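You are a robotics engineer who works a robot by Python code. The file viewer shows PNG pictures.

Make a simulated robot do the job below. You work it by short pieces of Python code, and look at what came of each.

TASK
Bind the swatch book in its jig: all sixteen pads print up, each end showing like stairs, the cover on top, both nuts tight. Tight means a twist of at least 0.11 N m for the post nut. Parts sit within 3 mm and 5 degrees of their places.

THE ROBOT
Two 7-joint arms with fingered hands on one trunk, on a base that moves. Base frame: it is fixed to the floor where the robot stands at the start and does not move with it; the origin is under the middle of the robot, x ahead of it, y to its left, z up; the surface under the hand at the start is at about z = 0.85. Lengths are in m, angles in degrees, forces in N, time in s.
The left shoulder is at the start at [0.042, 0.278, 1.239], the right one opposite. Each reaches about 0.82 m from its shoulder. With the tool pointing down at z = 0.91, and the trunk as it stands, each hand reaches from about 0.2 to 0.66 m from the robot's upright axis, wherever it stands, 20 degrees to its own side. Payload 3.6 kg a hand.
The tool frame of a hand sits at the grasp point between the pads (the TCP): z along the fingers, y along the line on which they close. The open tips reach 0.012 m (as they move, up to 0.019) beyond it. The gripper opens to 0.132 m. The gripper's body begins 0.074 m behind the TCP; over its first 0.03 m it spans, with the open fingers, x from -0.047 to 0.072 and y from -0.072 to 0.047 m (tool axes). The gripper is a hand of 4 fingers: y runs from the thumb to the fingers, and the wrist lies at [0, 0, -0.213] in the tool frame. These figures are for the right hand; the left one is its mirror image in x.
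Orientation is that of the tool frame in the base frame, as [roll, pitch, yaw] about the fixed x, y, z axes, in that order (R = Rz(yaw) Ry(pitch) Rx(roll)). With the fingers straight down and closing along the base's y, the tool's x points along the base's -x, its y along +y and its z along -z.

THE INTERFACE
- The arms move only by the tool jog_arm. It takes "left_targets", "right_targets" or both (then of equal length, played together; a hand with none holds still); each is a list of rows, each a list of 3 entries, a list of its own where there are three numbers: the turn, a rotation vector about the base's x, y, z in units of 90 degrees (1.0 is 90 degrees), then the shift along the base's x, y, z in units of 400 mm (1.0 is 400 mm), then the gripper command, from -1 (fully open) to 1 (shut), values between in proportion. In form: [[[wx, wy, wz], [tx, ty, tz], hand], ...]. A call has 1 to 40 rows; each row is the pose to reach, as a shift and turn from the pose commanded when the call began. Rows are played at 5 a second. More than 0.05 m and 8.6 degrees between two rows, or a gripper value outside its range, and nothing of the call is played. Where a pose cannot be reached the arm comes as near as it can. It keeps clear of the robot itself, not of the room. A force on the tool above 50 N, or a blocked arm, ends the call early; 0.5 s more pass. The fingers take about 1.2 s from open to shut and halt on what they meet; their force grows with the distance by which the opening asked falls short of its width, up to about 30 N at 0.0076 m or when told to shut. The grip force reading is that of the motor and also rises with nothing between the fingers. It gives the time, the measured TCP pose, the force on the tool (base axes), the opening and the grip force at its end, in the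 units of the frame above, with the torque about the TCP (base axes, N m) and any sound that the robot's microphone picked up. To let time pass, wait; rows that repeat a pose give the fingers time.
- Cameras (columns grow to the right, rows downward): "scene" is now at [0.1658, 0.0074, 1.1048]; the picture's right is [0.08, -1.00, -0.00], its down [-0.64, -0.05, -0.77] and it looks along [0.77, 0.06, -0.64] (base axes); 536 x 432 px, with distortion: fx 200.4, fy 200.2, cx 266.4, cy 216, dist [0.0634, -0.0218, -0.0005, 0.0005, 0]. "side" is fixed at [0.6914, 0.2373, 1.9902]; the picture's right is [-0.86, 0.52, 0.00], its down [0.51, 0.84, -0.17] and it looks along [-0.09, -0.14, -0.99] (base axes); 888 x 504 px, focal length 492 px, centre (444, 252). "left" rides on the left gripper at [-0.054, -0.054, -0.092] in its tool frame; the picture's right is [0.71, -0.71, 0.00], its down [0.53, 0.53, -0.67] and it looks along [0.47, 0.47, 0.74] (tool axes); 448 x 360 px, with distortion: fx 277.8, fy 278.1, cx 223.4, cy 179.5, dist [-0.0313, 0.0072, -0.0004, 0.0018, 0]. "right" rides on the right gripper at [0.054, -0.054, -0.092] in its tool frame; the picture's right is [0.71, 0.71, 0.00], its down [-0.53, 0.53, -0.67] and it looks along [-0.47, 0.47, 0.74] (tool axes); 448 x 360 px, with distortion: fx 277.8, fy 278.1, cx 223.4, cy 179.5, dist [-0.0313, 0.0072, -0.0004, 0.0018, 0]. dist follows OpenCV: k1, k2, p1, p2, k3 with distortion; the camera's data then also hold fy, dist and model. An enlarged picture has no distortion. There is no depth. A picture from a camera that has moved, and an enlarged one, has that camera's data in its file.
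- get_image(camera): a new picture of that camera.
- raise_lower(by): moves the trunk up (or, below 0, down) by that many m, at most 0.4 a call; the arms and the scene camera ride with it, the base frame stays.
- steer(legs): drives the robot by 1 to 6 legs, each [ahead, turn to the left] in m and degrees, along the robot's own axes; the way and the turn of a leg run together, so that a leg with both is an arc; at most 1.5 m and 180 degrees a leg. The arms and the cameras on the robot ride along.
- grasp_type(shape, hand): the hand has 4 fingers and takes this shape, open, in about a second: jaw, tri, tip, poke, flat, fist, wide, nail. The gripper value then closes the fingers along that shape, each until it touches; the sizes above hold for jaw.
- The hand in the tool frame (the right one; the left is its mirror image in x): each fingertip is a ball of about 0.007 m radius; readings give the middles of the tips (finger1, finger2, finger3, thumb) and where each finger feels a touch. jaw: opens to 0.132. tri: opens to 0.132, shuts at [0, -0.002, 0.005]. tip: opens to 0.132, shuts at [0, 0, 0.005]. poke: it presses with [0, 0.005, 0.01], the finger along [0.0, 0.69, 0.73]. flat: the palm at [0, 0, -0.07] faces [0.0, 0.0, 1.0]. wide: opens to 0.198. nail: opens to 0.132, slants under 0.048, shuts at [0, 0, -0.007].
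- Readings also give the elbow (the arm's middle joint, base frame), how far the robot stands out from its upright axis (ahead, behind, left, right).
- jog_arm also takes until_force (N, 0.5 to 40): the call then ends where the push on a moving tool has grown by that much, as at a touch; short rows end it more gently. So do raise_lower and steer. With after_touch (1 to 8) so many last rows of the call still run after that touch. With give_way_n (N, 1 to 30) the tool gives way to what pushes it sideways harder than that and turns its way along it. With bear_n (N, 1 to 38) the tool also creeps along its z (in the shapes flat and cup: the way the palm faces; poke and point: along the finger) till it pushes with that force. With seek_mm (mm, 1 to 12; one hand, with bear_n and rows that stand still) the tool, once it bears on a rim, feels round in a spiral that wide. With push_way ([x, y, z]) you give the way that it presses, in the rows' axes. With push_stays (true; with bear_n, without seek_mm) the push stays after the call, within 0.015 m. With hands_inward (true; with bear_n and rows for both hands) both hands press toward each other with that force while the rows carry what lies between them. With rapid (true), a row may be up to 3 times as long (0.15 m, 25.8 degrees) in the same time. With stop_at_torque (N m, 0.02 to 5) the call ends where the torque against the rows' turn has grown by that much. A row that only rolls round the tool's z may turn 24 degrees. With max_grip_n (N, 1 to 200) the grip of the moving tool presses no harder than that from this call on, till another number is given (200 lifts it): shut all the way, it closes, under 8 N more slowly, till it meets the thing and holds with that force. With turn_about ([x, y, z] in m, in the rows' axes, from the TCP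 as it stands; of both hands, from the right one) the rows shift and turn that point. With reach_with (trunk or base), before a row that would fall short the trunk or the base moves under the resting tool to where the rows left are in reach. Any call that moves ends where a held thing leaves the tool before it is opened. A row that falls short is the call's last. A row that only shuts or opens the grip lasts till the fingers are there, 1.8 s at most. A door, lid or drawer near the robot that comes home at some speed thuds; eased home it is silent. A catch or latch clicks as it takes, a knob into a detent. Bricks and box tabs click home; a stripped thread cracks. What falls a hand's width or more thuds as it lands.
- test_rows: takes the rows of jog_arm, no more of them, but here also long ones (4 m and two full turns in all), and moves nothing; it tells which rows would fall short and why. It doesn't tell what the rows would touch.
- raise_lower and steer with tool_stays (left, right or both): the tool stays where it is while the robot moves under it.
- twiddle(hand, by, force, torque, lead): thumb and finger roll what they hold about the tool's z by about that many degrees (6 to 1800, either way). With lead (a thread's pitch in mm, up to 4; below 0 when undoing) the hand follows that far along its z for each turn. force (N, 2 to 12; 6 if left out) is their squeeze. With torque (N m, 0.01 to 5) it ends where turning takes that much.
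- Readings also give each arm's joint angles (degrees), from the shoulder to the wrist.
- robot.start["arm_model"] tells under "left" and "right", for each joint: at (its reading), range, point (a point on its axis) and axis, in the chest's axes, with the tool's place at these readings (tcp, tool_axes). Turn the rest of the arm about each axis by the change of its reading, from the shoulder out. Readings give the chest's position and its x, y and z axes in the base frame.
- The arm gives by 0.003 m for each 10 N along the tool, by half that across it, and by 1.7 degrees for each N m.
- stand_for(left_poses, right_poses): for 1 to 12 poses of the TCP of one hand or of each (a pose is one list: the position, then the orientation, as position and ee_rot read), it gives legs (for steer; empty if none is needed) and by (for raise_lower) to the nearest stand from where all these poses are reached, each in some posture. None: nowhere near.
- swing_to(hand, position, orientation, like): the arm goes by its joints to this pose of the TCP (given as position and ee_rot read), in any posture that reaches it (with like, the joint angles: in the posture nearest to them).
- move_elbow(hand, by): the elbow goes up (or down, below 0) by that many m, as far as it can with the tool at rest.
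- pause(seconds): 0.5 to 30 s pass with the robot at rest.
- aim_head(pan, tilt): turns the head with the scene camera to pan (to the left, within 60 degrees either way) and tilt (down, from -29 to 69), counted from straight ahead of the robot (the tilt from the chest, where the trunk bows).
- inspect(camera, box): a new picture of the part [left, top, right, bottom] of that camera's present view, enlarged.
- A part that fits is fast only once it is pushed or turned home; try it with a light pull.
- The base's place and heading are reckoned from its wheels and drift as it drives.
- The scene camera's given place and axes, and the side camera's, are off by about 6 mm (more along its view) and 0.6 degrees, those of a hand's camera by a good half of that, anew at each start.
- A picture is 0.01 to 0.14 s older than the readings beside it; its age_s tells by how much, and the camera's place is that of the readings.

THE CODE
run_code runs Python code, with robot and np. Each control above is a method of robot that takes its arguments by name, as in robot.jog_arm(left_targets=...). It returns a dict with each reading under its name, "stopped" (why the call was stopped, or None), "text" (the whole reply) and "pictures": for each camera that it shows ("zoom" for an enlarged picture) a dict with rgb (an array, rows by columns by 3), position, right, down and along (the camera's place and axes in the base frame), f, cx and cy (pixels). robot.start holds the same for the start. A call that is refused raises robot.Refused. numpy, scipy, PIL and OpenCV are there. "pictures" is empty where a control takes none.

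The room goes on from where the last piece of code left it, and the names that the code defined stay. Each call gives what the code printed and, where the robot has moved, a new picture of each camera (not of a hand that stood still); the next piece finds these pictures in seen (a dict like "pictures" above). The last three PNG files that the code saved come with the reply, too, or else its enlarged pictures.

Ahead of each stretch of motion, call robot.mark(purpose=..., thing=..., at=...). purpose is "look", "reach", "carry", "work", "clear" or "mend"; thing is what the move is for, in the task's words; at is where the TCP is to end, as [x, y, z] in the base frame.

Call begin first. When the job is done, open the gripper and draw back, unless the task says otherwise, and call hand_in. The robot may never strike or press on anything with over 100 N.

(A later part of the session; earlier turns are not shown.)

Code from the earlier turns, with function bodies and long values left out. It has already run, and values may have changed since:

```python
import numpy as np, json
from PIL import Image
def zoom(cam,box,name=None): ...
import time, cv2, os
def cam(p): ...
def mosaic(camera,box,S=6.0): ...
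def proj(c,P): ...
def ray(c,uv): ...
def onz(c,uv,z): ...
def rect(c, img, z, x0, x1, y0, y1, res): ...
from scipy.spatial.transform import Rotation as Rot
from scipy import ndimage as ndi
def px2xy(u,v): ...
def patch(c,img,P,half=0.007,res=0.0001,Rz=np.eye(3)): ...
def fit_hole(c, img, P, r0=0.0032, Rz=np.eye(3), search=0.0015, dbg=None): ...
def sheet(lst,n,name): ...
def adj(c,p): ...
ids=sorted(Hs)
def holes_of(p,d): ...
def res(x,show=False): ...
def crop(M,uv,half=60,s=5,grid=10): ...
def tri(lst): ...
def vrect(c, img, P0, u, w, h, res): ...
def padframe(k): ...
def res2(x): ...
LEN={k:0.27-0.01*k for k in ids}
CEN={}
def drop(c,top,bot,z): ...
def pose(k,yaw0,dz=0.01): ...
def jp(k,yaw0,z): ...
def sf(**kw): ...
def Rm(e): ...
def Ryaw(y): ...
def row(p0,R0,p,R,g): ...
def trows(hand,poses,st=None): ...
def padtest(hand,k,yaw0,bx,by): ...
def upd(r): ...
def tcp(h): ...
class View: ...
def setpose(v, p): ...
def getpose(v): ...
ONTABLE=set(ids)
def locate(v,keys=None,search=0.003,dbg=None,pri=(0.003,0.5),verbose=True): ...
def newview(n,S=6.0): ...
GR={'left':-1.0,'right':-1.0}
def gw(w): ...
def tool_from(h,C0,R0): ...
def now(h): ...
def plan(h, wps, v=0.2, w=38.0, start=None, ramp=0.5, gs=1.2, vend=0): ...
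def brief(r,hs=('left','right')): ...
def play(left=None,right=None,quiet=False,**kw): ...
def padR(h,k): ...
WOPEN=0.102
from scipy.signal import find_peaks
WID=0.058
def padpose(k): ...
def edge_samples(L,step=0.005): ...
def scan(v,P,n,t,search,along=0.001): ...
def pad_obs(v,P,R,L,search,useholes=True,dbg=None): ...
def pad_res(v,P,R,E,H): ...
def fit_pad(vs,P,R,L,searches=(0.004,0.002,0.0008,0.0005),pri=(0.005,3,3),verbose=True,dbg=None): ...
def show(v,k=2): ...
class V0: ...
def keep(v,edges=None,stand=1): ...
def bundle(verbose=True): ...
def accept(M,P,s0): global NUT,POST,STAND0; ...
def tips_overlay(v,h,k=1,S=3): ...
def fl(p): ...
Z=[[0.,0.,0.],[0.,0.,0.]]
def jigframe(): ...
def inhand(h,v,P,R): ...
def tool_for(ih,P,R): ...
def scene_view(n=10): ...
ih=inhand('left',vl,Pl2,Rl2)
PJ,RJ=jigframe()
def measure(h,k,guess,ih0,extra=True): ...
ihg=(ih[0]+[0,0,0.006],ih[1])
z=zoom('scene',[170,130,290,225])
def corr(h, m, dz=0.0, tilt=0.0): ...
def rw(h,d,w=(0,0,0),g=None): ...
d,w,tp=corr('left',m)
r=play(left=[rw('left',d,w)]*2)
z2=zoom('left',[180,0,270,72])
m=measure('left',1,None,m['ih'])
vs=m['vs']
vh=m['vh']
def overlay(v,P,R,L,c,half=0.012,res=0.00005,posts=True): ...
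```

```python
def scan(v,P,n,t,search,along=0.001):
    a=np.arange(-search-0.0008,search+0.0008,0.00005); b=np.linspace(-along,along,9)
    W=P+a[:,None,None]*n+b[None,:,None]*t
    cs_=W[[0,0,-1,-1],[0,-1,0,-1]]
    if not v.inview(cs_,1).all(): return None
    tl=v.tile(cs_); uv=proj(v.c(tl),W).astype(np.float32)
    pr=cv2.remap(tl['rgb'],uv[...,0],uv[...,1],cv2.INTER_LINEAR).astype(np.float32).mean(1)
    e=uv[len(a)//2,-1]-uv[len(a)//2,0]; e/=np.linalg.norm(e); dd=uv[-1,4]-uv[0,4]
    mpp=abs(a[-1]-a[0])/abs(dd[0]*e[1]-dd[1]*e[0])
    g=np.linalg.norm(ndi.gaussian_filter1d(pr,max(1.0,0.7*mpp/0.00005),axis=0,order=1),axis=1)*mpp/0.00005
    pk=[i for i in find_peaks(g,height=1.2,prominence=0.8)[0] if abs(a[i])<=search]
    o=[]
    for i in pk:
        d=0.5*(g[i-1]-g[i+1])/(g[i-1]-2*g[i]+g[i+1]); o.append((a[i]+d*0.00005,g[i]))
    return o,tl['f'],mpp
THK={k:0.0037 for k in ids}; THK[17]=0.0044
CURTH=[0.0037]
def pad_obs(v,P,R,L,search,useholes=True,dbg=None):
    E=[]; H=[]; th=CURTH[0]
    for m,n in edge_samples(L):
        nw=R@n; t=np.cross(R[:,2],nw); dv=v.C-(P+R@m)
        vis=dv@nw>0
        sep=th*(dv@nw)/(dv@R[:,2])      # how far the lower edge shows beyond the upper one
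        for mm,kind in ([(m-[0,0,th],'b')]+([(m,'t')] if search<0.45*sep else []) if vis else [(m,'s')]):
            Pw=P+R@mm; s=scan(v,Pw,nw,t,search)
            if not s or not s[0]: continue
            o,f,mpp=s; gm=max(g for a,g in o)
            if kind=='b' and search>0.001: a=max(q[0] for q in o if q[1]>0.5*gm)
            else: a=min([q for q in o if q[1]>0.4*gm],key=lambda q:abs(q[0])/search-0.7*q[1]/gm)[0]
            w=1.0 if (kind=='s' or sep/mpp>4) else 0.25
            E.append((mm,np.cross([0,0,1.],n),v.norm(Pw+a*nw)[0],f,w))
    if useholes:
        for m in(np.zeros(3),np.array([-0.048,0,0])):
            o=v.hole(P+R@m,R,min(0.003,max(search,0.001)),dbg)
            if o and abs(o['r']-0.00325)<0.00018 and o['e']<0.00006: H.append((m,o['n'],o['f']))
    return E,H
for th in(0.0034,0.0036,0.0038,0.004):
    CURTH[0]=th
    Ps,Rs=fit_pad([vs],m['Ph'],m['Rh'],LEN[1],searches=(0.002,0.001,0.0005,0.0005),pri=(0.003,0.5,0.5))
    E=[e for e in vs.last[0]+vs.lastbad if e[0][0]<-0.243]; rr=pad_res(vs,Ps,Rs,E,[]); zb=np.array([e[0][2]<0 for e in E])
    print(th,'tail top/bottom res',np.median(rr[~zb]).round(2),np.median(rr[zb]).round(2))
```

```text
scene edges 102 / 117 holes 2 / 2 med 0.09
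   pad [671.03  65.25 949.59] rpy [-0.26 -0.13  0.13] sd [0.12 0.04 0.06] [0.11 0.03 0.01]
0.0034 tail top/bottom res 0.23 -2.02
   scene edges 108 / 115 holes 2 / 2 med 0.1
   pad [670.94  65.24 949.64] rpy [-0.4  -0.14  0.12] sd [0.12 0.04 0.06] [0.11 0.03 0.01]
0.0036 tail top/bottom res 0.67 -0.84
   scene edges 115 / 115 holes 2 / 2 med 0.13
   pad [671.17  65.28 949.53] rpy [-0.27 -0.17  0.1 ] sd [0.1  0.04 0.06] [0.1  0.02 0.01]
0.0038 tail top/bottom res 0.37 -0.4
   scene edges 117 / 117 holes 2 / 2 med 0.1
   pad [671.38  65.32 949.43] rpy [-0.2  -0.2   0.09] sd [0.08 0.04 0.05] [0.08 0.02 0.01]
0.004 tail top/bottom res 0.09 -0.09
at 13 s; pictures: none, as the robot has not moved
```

```python
TH=0.004; CURTH[0]=TH; THK={k:0.004 for k in ids}; THK[17]=0.0047
m['P'],m['R']=Ps,Rs
d,w,tp=corr('left',m); print(d*1e3,w)
rows=[rw('left',d,w)]+[rw('left',d+[0,0,-z],w) for z in(0.0005,0.002,0.004,0.006,0.008,0.011,0.014)]
robot.mark(purpose='carry',thing='pad 1',at=fl(tp+[0,0,-0.078]))
r=play(left=rows,until_force=3)
def measure(h,k,ih0,guess=None,pic=True):
    CURTH[0]=THK[k]
    vh=newview(h,4); p,Rt=tool_from(h,vh.C0,vh.R0)
    best=None
    for dz in(0,0.004,-0.004):
        Ph,Rh=fit_pad([vh],p+Rt.apply(ih0[0]+[0,0,dz]),(Rt*ih0[1]).as_matrix(),LEN[k],pri=(0.004,1.5,1.5),verbose=False)
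        ends=sum(abs(e[1][0])<0.5 for e in vh.last[0]); sc=len(vh.last[0])+ends+10*len(vh.last[1])
        if best is None or sc>best[0]: best=(sc,Ph,Rh,len(vh.last[0]),len(vh.lastbad),ends,len(vh.last[1]))
        if ends>=8 and len(vh.lastbad)<12 and np.abs(Rot.from_matrix(Rh).as_euler('xyz',degrees=True)[0])<2.5: break
    Ph,Rh=best[1:3]; ih=inhand(h,vh,Ph,Rh)
    print('   hand cam edges/bad/end/holes',best[3:],'in hand',(ih[0]*1e3).round(2),'change',((ih[0]-ih0[0])*1e3).round(2),(ih[1]*ih0[1].inv()).as_rotvec(degrees=True).round(2),'rpy',Rot.from_matrix(Rh).as_euler('xyz',degrees=True).round(2))
    vs=scene_view(); Ps,Rs=fit_pad([vs],Ph,Rh,LEN[k],searches=(0.003,0.0015,0.0008,0.0005),pri=(0.003,0.2,0.3))
    for nm,P_,R_ in(('hand',Ph,Rh),('scene',Ps,Rs)):
        print('  ',nm,'far hole - post',((P_-POST['far'])*1e3).round(2),'near',((P_-0.048*R_[:,0]-POST['near'])*1e3).round(2))
    if pic: sheet([overlay(vs,Ps,Rs,LEN[k],c) for c in([0.016-LEN[k],-0.025,0],[-0.048,0,0],[0,0,0])],3,'a.png')
    return dict(ih=ih,Ph=Ph,Rh=Rh,P=Ps,R=Rs,vh=vh,vs=vs)
m=measure('left',1,m['ih'])
```

```text
[-1.35441544 -0.76045285  0.        ] [1.24240494e-17 4.29872109e-15 2.20466426e-01]
t 15.3 stopped: stopped in row 8 (left hand): the force on the tool changed by as much as was asked; the commanded pose now lies on the row's line, as far along as the tool got [('left_touch', [[-0.0422, -0.0025, 0.0121], [0.0045, 0.044, 0.0127], [0.0448, 0.0038, 0.0128], [-0.0027, -0.0463, 0.0121]])]
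  left [0.5683, 0.0652, 0.9498] [-179.5, 0.0, -133.7] F [0.0, 1.7, -0.4] T [-0.01, -0.03, 0.0] w 0.0738 gf 8.0
  >> ["left joints allow a turn about the tool's z of: [210.0, -140.0]", "stopped in row 8 (left hand): the force on the tool changed by as much as was asked; the commanded pose now lies on the row's line, as far along as the tool got"]
   hand cam edges/bad/end/holes (79, 1, np.int64(14), 0) in hand [-68.25 -73.32   7.59] change [-0.11  0.02 -1.8 ] [ 0.97 -0.51 -0.03] rpy [-0.57 -1.21  0.15]
scene holes 17 / 17 med px 0.07 shift [ 0.01 -0.1  -0.04] turn [-0.    0.    0.01] sd [0.11 0.1  0.04]
   scene edges 119 / 121 holes 0 / 0 med 0.11
   pad [670.13  64.16 941.9 ] rpy [-0.68 -1.32  0.14] sd [0.09 0.06 0.07] [0.08 0.03 0.01]
   hand far hole - post [-0.04 -1.67 -2.86] near [-0.14 -1.54 -3.81]
   scene far hole - post [ 0.16 -0.79 -2.79] near [ 0.06 -0.65 -3.85]
at 15 s; pictures: scene, left, side, a.png
```

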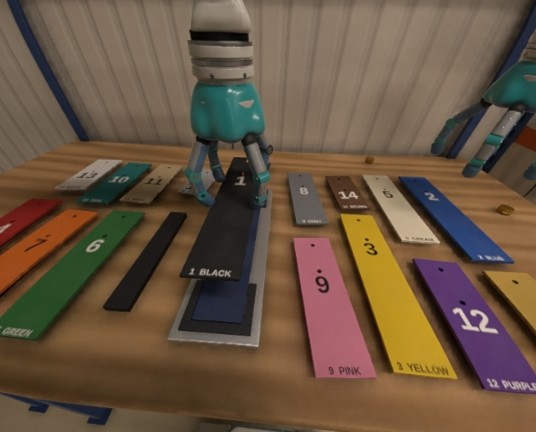

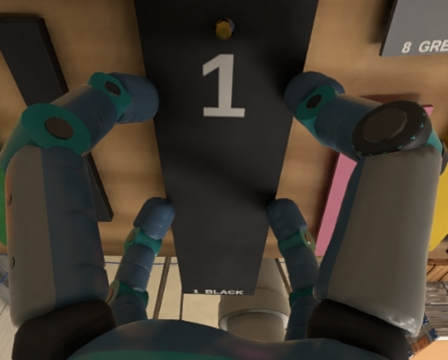

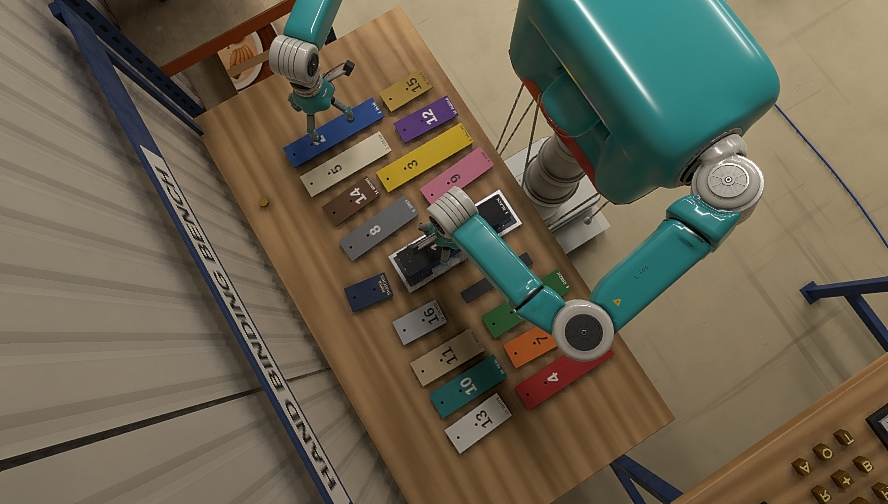

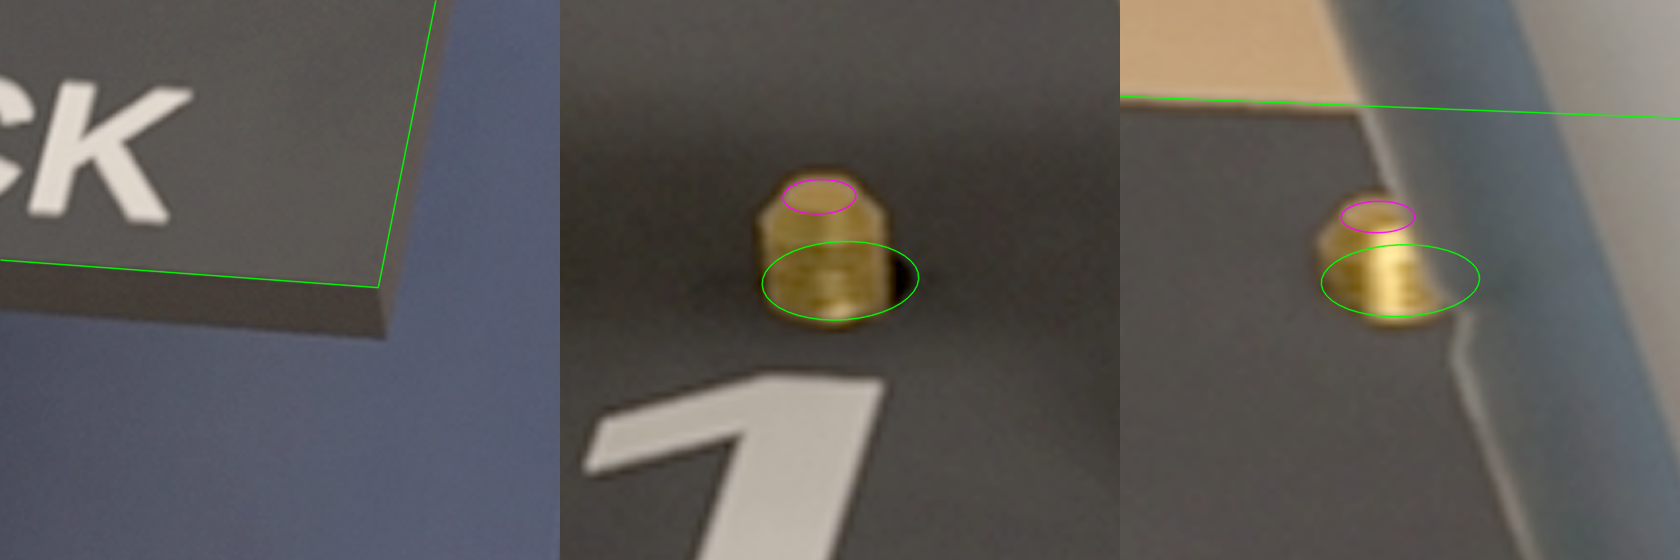

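```python
zs=np.arange(0.004,0.0401,0.0045)
rows=[rw('left',[0,0.001,-0.0005])]+[rw('left',[0,0.001,-z]) for z in zs]
r=play(left=rows,until_force=3.5)
m=measure('left',1,m['ih'])
```

```text
t 17.7 stopped: None [('left_touch', [[-0.0421, -0.003, 0.0119], [0.0038, 0.0433, 0.0137], [0.0445, 0.004, 0.0121], [-0.0028, -0.0465, 0.0125]])]
  left [0.5683, 0.0665, 0.9095] [-179.6, 0.0, -133.8] F [0.3, -0.3, -1.4] T [-0.02, -0.01, 0.0] w 0.0738 gf 8.0
  >> ["left joints allow a turn about the tool's z of: [210.0, -150.0]"]
   hand cam edges/bad/end/holes (73, 8, np.int64(14), 0) in hand [-68.38 -73.45   7.75] change [-0.13 -0.13  0.17] [-0.06  0.03  0.  ] rpy [-0.63 -1.17  0.04]
scene holes 16 / 16 med px 0.08 shift [-0.01 -0.08 -0.04] turn [-0.   -0.    0.01] sd [0.11 0.1  0.04]
   scene edges 116 / 118 holes 0 / 0 med 0.14
   pad [670.72  65.65 901.49] rpy [-0.38 -1.28  0.09] sd [0.17 0.08 0.14] [0.12 0.06 0.03]
   hand far hole - post [ -0.81  -0.85 -43.9 ] near [ -0.92  -0.63 -44.83]
   scene far hole - post [  0.74   0.7  -43.2 ] near [  0.64   0.88 -44.22]
at 18 s; pictures: scene, left, side, a.png
```

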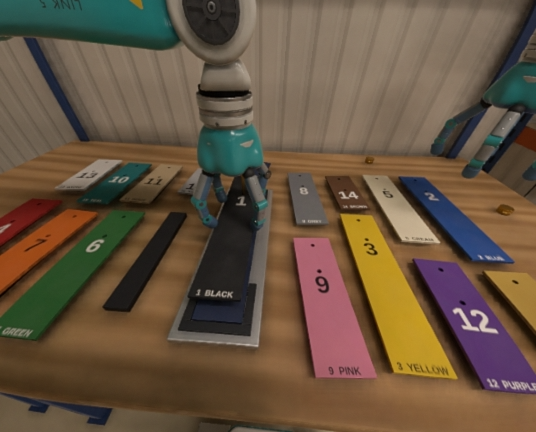

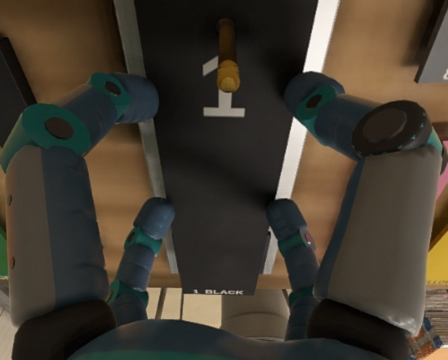

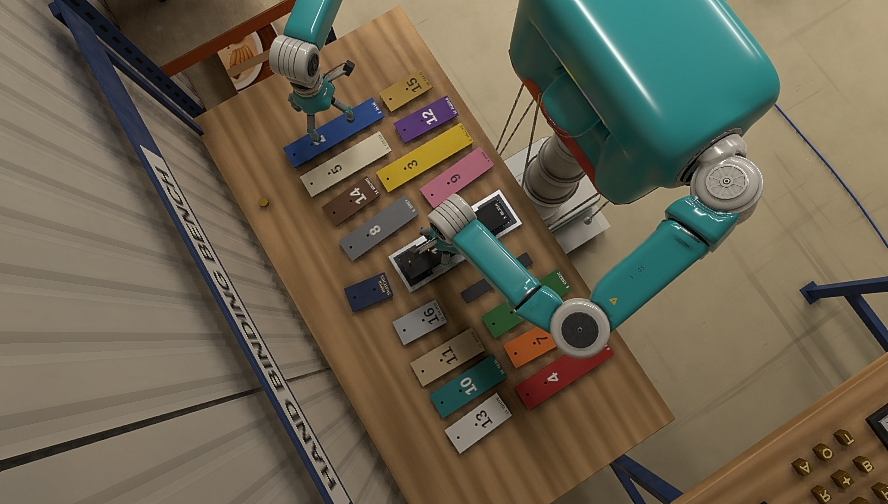

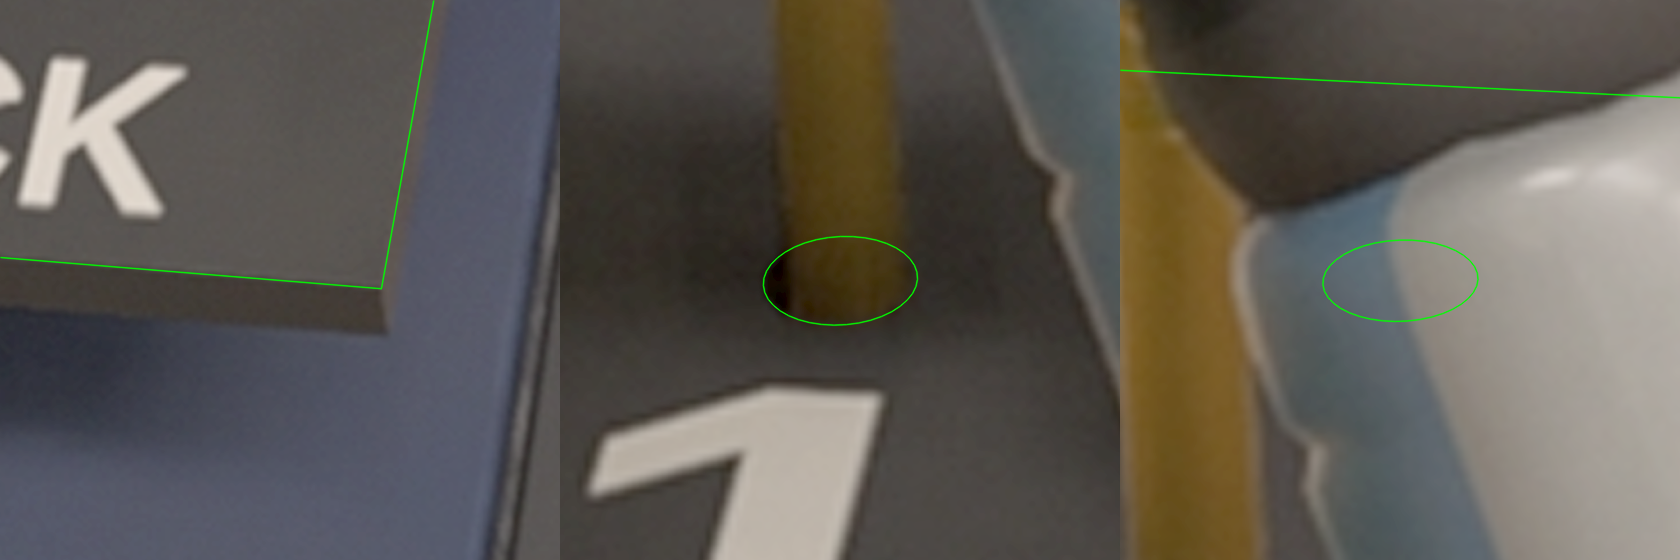

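```python
o=np.array([-0.0004,-0.0006,0])
rows=[rw('left',o+[0,0,-z]) for z in (0.003,0.008,0.013,0.018,0.022,0.025,0.027,0.0285)]
r=play(left=rows,until_force=3.5)
m=measure('left',1,m['ih'])
```

```text
t 19.6 stopped: None [('left_touch', [[-0.042, -0.0027, 0.0131], [0.0042, 0.0452, 0.0132], [0.0449, 0.004, 0.0126], [-0.0043, -0.0469, 0.0118]])]
  left [0.5681, 0.0672, 0.8804] [-179.8, -0.3, -133.9] F [0.3, 0.4, 1.6] T [0.01, 0.26, 0.02] w 0.0737 gf 7.6
  >> ["left joints allow a turn about the tool's z of: [210.0, -160.0]"]
   hand cam edges/bad/end/holes (72, 2, np.int64(9), 0) in hand [-69.69 -74.78   9.2 ] change [-1.31 -1.33  1.44] [-0.75  0.24 -0.03] rpy [-0.19 -0.11  0.1 ]
scene holes 16 / 16 med px 0.08 shift [-0.02 -0.12 -0.09] turn [-0.   -0.    0.01] sd [0.11 0.1  0.04]
   scene edges 108 / 108 holes 0 / 0 med 0.14
   pad [667.2   63.92 874.33] rpy [0.4  0.5  0.38] sd [0.2  0.09 0.18] [0.15 0.08 0.03]
   hand far hole - post [  0.44  -2.35 -72.6 ] near [  0.33  -2.18 -72.64]
   scene far hole - post [ -2.78  -1.03 -70.36] near [ -2.89  -1.09 -69.88]
at 20 s; pictures: scene, left, side, a.png
```

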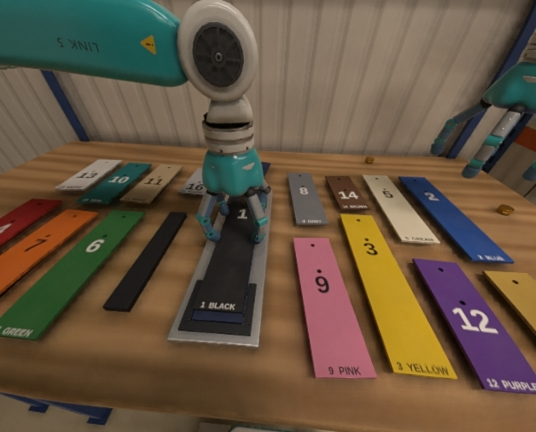

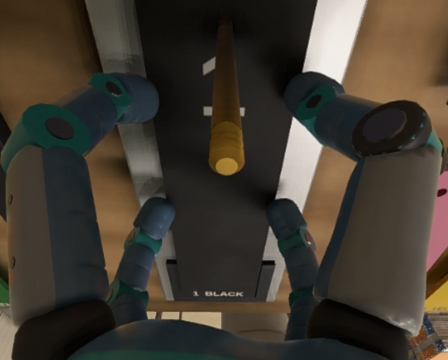

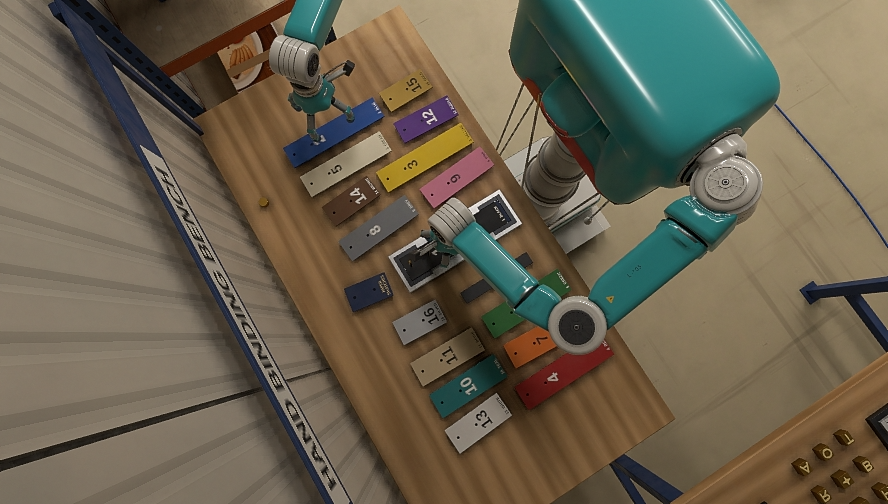

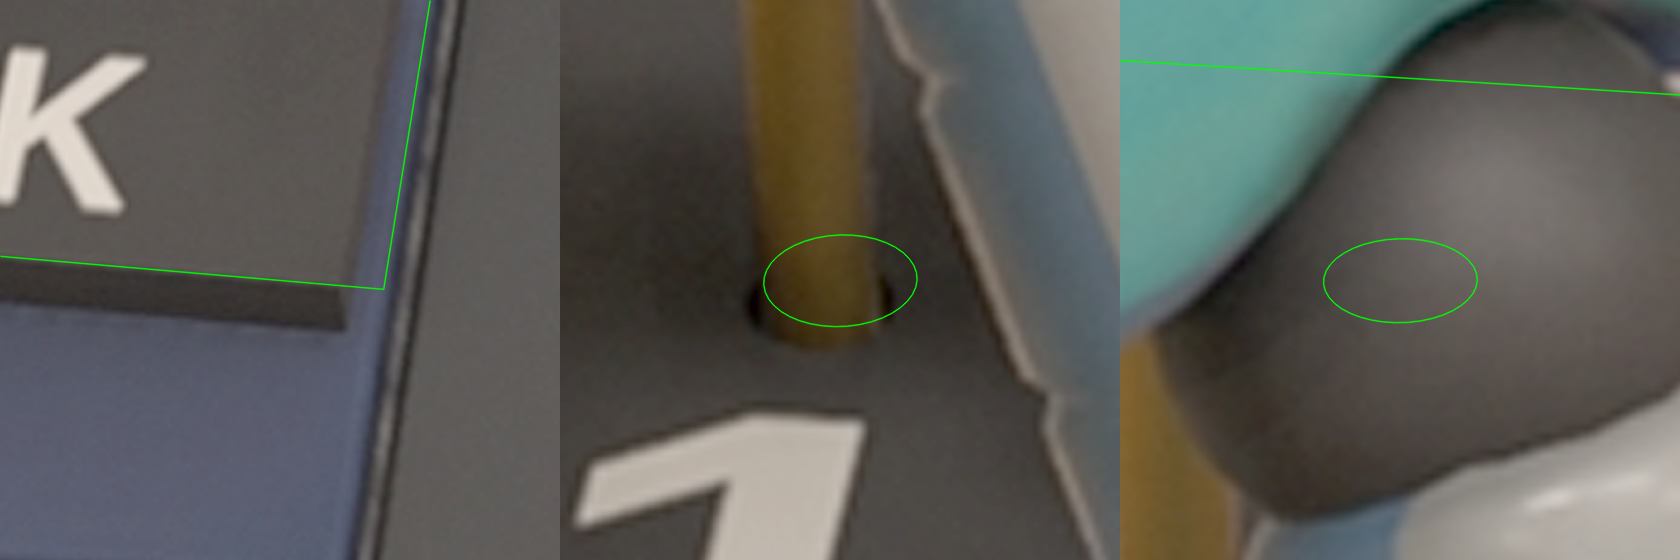

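```python
def release_rows(h,to,toR,start=None,zclear=0.972):
    start=start or now(h); p=start[0]
    GR0=GR[h]; GR[h]=gw(WOPEN)
    rows=plan(h,[(np.r_[p[:2],max(zclear+0.012,p[2]+0.035)],None,None,0.015,0.15),(to,toR,None,0)],start=start); GR[h]=GR0
    return [rw(h,[0,0,0],g=gw(0.092)),rw(h,[0,0,0],g=gw(WOPEN))]+rows
hov4=CEN[4]+[0,0,0.10]
robot.mark(purpose='clear',thing='pad 1',at=fl(hov4))
r=play(left=release_rows('left',hov4,padR('left',4)))
def hand_actual(h,k,v=None):
    # where the tool really is, from the pad it sees on the table
    CURTH[0]=THK[k]; v=v or newview(h,4); P,R=fit_pad([v],*padpose(k),LEN[k],pri=(0.003,0.3,0.5),verbose=False)
    ih=inhand(h,v,P,R); cur=tool_for(ih,*padpose(k)); p,Rt=tool_from(h,v.C0,v.R0)
    print('  ',h,'edges',len(v.last[0]),'bad',len(v.lastbad),'holes',len(v.last[1]),'tool by pad',(cur[0]*1e3).round(1),'minus reading',((cur[0]-p)*1e3).round(2),(cur[1]*Rt.inv()).as_rotvec(degrees=True).round(2))
    # tilt from the reading, place and heading from the picture
    dyaw=(cur[1]*Rt.inv()).as_rotvec()[2]; Rn=Rot.from_rotvec([0,0,dyaw])*Rt
    cp=ih[0]+ih[1].apply([0.016-LEN[k]/2,0,0])
    return CEN[k]-Rn.apply(cp),Rn
cur=hand_actual('right',2)
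DEPTH=0.0015
g2=CEN[2]+[0,0,DEPTH]
robot.mark(purpose='reach',thing='pad 2',at=fl(g2))
r=play(right=plan('right',[(g2+[0,0,0.025],padR('right',2),None,0.01,0.15),(g2,None,None,0,0.06)],start=cur))
cur=hand_actual('right',2); print((cur[0]-g2)*1e3,(cur[1]*padR('right',2).inv()).as_rotvec(degrees=True))
vs=scene_view()
t_=vs.tile(np.array([[0.39,0.02,0.86],[0.39,0.11,0.86],[0.69,0.02,0.95],[0.69,0.11,0.95]])); Image.fromarray(t_['rgb']).resize((1072,864)).save('a.png')
```

```text
t 24.6 stopped: None []
  left [0.4983, 0.4462, 0.9649] [-179.5, 0.3, -134.3] F [-0.9, -0.5, -0.8] T [0.01, -0.02, -0.01] w 0.1009 gf 0.0
  >> ["left joints allow a turn about the tool's z of: [160.0, -180.0]"]
   right edges 82 bad 0 holes 2 tool by pad [ 662.2 -316.3  966.9] minus reading [ 1.61 -1.04  0.64] [-0.01  0.09  0.05]
t 26.4 stopped: None []
  right [0.6613, -0.3143, 0.8655] [-179.9, -0.2, 135.3] F [0.6, -0.1, -0.5] T [0.01, 0.0, 0.01] w 0.0976 gf 0.0
  >> ["right joints allow a turn about the tool's z of: [240.0, -160.0]"]
   right edges 86 bad 0 holes 2 tool by pad [ 663.  -315.1  866.4] minus reading [0.47 0.3  0.3 ] [ 0.1  -0.09  0.05]
[-0.669311   -0.01428937 -0.59592087] [ 0.05348706  0.22532948 -0.08940441]
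scene holes 19 / 19 med px 0.09 shift [-0.06 -0.13 -0.08] turn [-0.   -0.    0.01] sd [0.11 0.09 0.04]
at 26 s; pictures: scene, right, left, side, a.png
```

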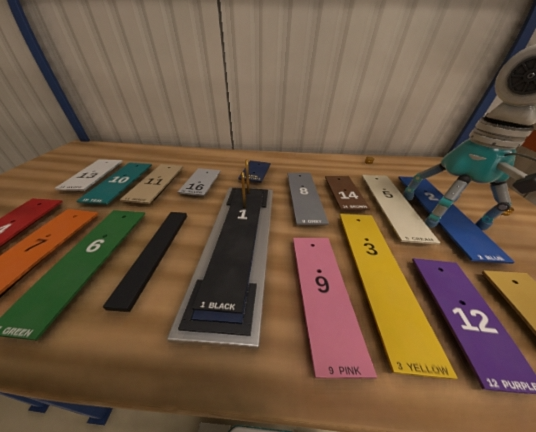

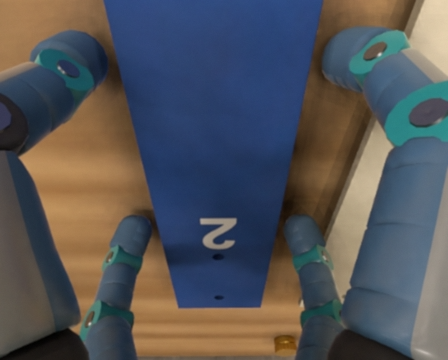

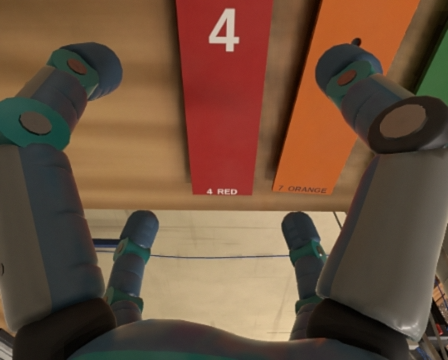

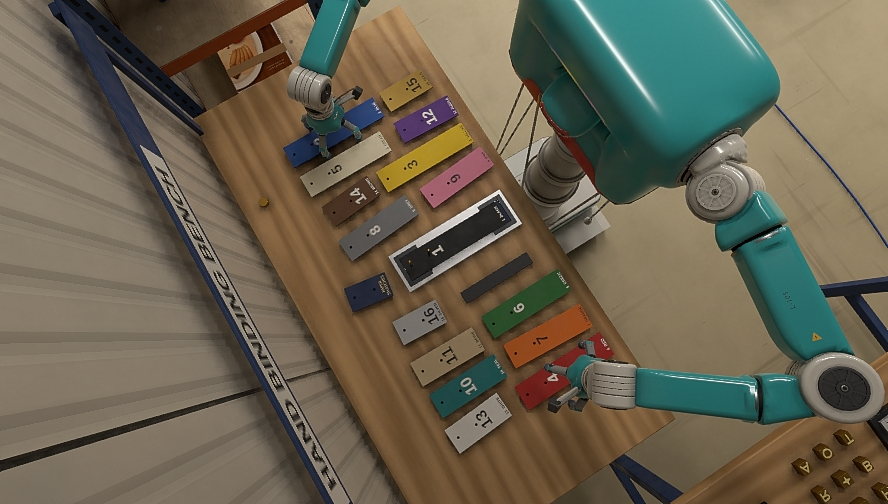

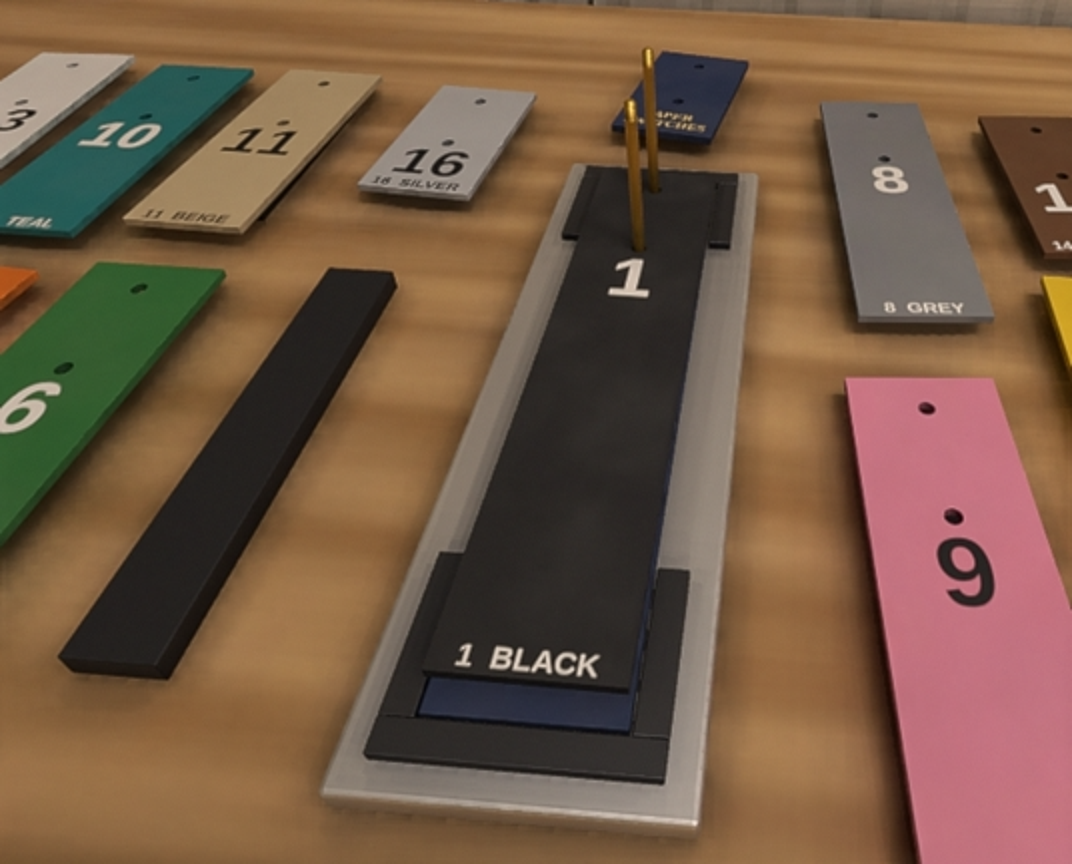

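```python
r=play(right=[Z+[1.0]],max_grip_n=6); print(r['right_fingertips'])
CURTH[0]=0.004; v=newview('right',4); P,R=fit_pad([v],*padpose(2),LEN[2],pri=(0.003,0.3,0.5),verbose=False); ih=inhand('right',v,P,R); print(ih[0]*1e3)
ONTABLE.discard(2)
robot.mark(purpose='carry',thing='pad 2',at=[0.561,0.065,0.96])
r=play(right=[rw('right',[0,0,z]) for z in(0.003,0.008,0.014,0.018)]); print(r['right_fingertips'])
def seen_in_hand(h,k,ih0):
    CURTH[0]=THK[k]; vh=newview(h,4); p,Rt=tool_from(h,vh.C0,vh.R0); best=None
    for dz in(0,0.004,-0.004,0.007):
        Ph,Rh=fit_pad([vh],p+Rt.apply(ih0[0]+[0,0,dz]),(Rt*ih0[1]).as_matrix(),LEN[k],pri=(0.004,1.5,1.5),verbose=False)
        ends=int(sum(abs(e[1][0])<0.5 for e in vh.last[0])); sc=len(vh.last[0])+ends+10*len(vh.last[1])
        if best is None or sc>best[0]: best=(sc,Ph,Rh,len(vh.last[0]),len(vh.lastbad),ends,len(vh.last[1]))
        if ends>=8 and len(vh.lastbad)<12 and len(vh.last[1])>0 and np.abs(Rot.from_matrix(Rh).as_euler('xyz',degrees=True)[0])<2.5: break
    Ph,Rh=best[1:3]; ih=inhand(h,vh,Ph,Rh)
    print('   hand cam edges/bad/end/holes',best[3:],'in hand',(ih[0]*1e3).round(2),'change',((ih[0]-ih0[0])*1e3).round(2),(ih[1]*ih0[1].inv()).as_rotvec(degrees=True).round(2),'rpy',Rot.from_matrix(Rh).as_euler('xyz',degrees=True).round(2))
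    return ih,Ph,Rh,vh
ih2,Ph,Rh,vh=seen_in_hand('right',2,ih)
```

```text
t 27.7 stopped: None [('right_touch', [[0.044, -0.0038, 0.0054], [-0.0045, 0.0448, 0.0051], [-0.0448, 0.0024, 0.0051], [0.0036, -0.0444, 0.0047]])]
  right [0.6633, -0.3145, 0.8655] [-180.0, -0.2, 135.3] F [0.2, -0.2, -0.2] T [0.03, 0.01, -0.01] w 0.0837 gf 5.9
  >> ["right joints allow a turn about the tool's z of: [240.0, -160.0]"]
[[0.0465, -0.0002, 0.0051], [0.0006, 0.0478, 0.005], [-0.0481, -0.0005, 0.0055], [-0.0003, -0.0483, 0.0051]]
[-76.5610967   77.11685961   0.61718442]
t 28.8 stopped: None [('right_touch', [[0.0423, -0.002, 0.005], [-0.0031, 0.044, 0.0048], [-0.0438, 0.0028, 0.0057], [0.0031, -0.0453, 0.0048]])]
  right [0.6615, -0.3135, 0.883] [-180.0, -0.2, 135.3] F [-0.6, -0.1, -0.8] T [0.02, 0.02, -0.03] w 0.0819 gf 6.1
  >> ["right joints allow a turn about the tool's z of: [210.0, -160.0]"]
[[0.0464, 0.0, 0.0051], [0.0001, 0.0469, 0.0044], [-0.0481, -0.0005, 0.0055], [-0.0003, -0.0483, 0.0051]]
   hand cam edges/bad/end/holes (77, 3, 14, 2) in hand [-76.69  77.24   0.42] change [-0.13  0.12 -0.2 ] [-0.24  0.09 -0.13] rpy [ 0.25 -0.12  0.8 ]
at 29 s; pictures: scene, right, side, 686_zoom.png, 687_zoom.png, 688_zoom.png
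```

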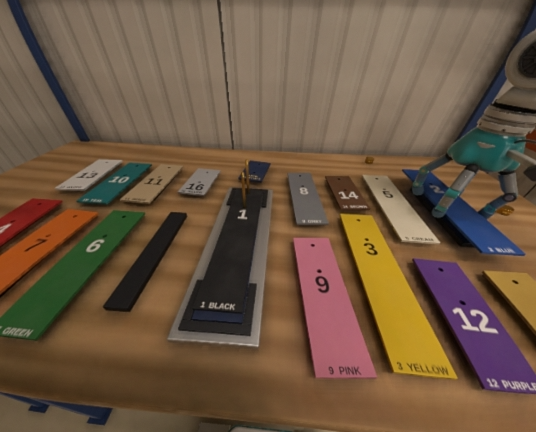

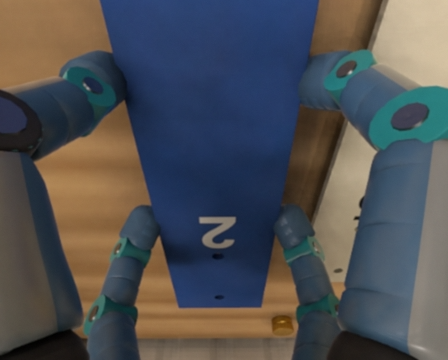

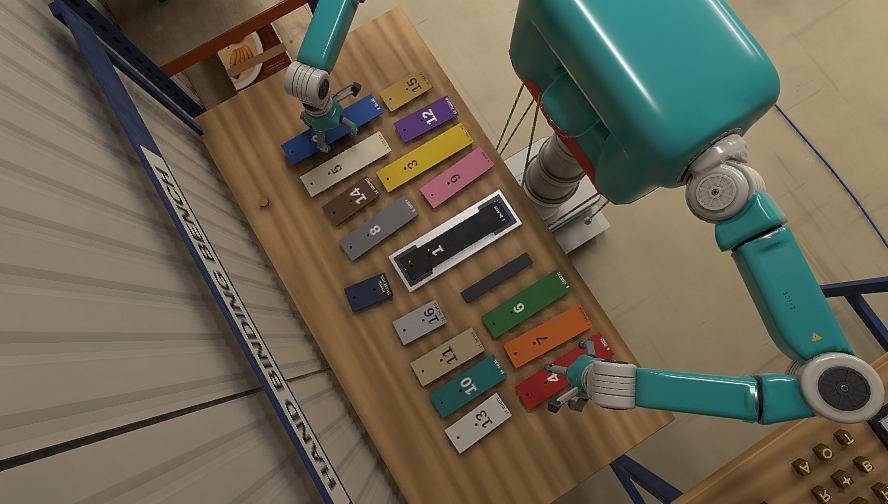

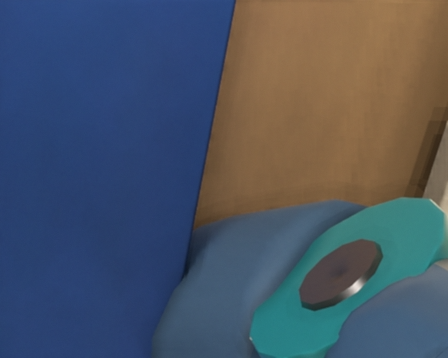

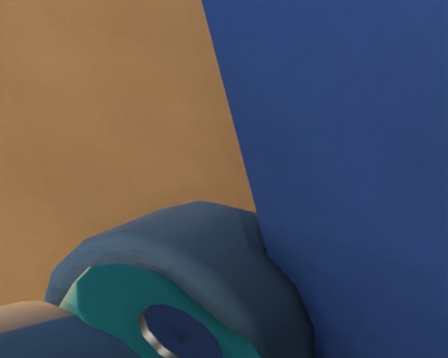

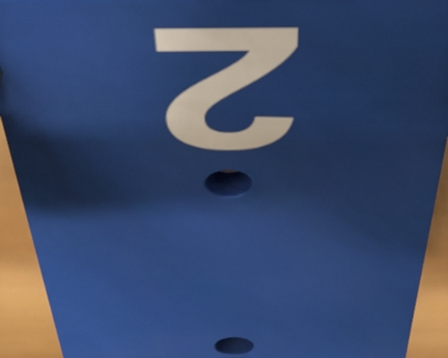

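```python
def carry(h,k,ih,start,lift=True,gap=0.004):
    tp,tR=tool_for(ih,PJ+[0,0,THK[k]+gap],RJ); tp=tp+BIAS[h]
    p=start[0]; zc=0.972
    w=[(p+[0,0,0.012],None,None,0.004,0.06)] if lift else []
    far=abs(p[1]-tp[1])>0.2
    w+=[(np.r_[p[:2]+(0.25 if far else 0)*(tp-p)[:2],zc],None,None,0.05 if far else 0.04),(np.r_[tp[:2],zc],tR,None,0.012),(tp,None,None,0,0.06)]
    rows=plan(h,w,v=0.18,start=start)
    robot.mark(purpose='carry',thing=NAME(k),at=fl(tp))
    return play(**{h:rows+[rows[-1]]})
NAME=lambda k:'cover' if k==17 else 'pad %d'%k
BIAS={'left':np.zeros(3),'right':np.zeros(3)}
def measure(h,k,ih0,pic=True):
    ih,Ph,Rh,vh=seen_in_hand(h,k,ih0)
    vs=scene_view(); Ps,Rs=fit_pad([vs],Ph,Rh,LEN[k],searches=(0.003,0.0015,0.0008,0.0005),pri=(0.003,0.2,0.3))
    for nm,P_,R_ in(('hand',Ph,Rh),('scene',Ps,Rs)):
        print('  ',nm,'far hole - post',((P_-POST['far'])*1e3).round(2),'near',((P_-0.048*R_[:,0]-POST['near'])*1e3).round(2))
    if pic: sheet([overlay(vs,Ps,Rs,LEN[k],c) for c in([0.016-LEN[k],-0.025,0],[-0.048,0,0],[0,0,0])],3,'a.png')
    return dict(ih=ih,Ph=Ph,Rh=Rh,P=Ps,R=Rs,vh=vh,vs=vs)
start=(cur[0]+[0,0,0.018],cur[1])
r=carry('right',2,ih2,start,lift=False)
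m=measure('right',2,ih2)
```

```text
t 32.7 stopped: None [('right_touch', [[0.0423, -0.0026, 0.0045], [-0.0033, 0.0436, 0.0051], [-0.0438, 0.003, 0.0052], [0.003, -0.0453, 0.0054]])]
  right [0.5623, 0.0644, 0.9529] [-179.9, 0.1, 134.9] F [0.6, 0.1, -1.1] T [-0.03, -0.01, 0.0] w 0.0818 gf 6.3
  >> ["right joints allow a turn about the tool's z of: [150.0, -210.0]"]
   hand cam edges/bad/end/holes (77, 4, 14, 1) in hand [-76.84  77.48   0.77] change [-0.15  0.25  0.35] [ 0.14  0.06 -0.03] rpy [ 0.   -0.1   0.48]
scene holes 17 / 17 med px 0.07 shift [-0.06 -0.14 -0.01] turn [-0.   -0.    0.01] sd [0.11 0.1  0.04]
   scene edges 109 / 109 holes 0 / 0 med 0.11
   pad [670.5   64.98 953.14] rpy [-0.04 -0.22  0.41] sd [0.11 0.06 0.07] [0.09 0.02 0.02]
   hand far hole - post [1.01 0.36 8.47] near [0.89 0.22 8.45]
   scene far hole - post [0.52 0.03 8.45] near [ 0.41 -0.06  8.32]
at 33 s; pictures: scene, right, side, a.png
```

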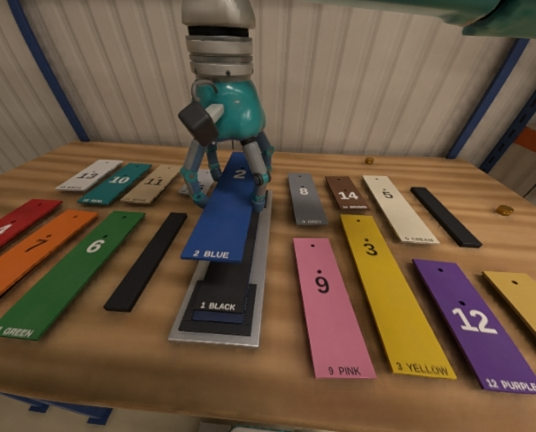

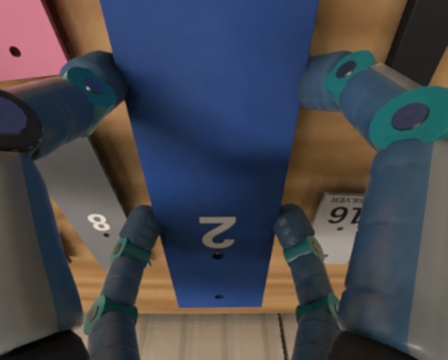

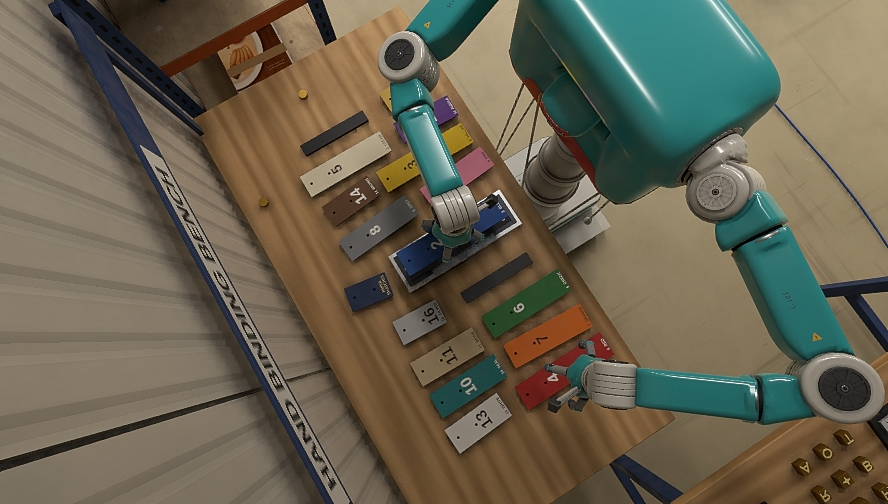

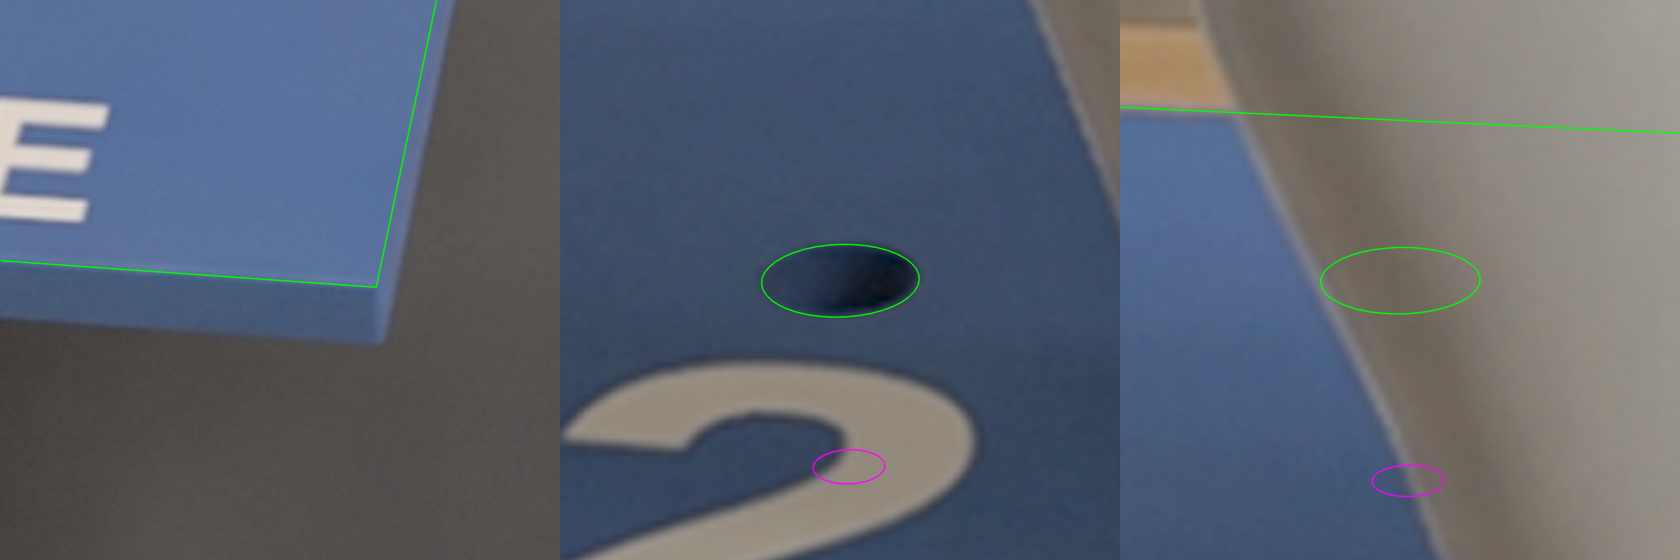

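```python
def seat_z(k): return POST['base'][2]+sum(THK[j] for j in range(1,k+1))
def thread(h,k,m,gap=0.0015,F=3.5):
    d,w,tp=corr(h,m); mid=m['P']-(LEN[k]/2-0.016)*m['R'][:,0]
    D=mid[2]-seat_z(k)-gap; free=m['P'][2]-THK[k]-POST['far'][2]
    zs=[0.001]; 
    while zs[-1]<D-1e-6:
        z=zs[-1]; step=0.002 if z<free+0.005 else 0.005
        step=min(step,max(0.0015,(D-z)*0.55)); zs.append(min(D,z+step))
    print('   step',(d*1e3).round(2),w.round(2),'down',round(D*1e3,1),'rows',len(zs))
    robot.mark(purpose='carry',thing=NAME(k),at=fl(tp-[0,0,D]))
    r=play(**{h:[rw(h,d-[0,0,z],w) for z in zs]},until_force=F)
    return r,(tp-[0,0,D],tool_for(m['ih'],m['P'],RJ)[1])
r,est=thread('right',2,m)
ih3,Ph,Rh,vh=seen_in_hand('right',2,m['ih']); print((Ph-POST['far'])*1e3,Ph[2]-seat_z(2))
def jigpic(name='a.png'):
    v=newview('scene'); t_=v.tile(np.array([[0.42,0.02,0.86],[0.42,0.11,0.86],[0.69,0.02,0.96],[0.69,0.11,0.96]])); Image.fromarray(t_['rgb']).resize((1072,864)).save(name)
jigpic()
```

```text
step [-0.47  0.17  0.  ] [-0.   0.  -0.1] down 76.5 rows 21
t 37.4 stopped: None [('right_touch', [[0.0429, -0.0034, 0.0045], [-0.0025, 0.044, 0.0057], [-0.0436, 0.003, 0.005], [0.0023, -0.0451, 0.0052]])]
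  right [0.5597, 0.0658, 0.8771] [-180.0, 0.1, 134.9] F [0.1, -0.4, -0.3] T [0.03, 0.03, -0.01] w 0.0817 gf 6.3
  >> ["right joints allow a turn about the tool's z of: [150.0, -200.0]"]
   hand cam edges/bad/end/holes (76, 3, 13, 1) in hand [-76.67  77.25   0.28] change [ 0.17 -0.23 -0.48] [-0.27 -0.07  0.08] rpy [ 0.15 -0.4   0.34]
[  0.11224789   0.4856654  -67.25831292] 0.00267062103109994
at 37 s; pictures: scene, right, side, a.png
```

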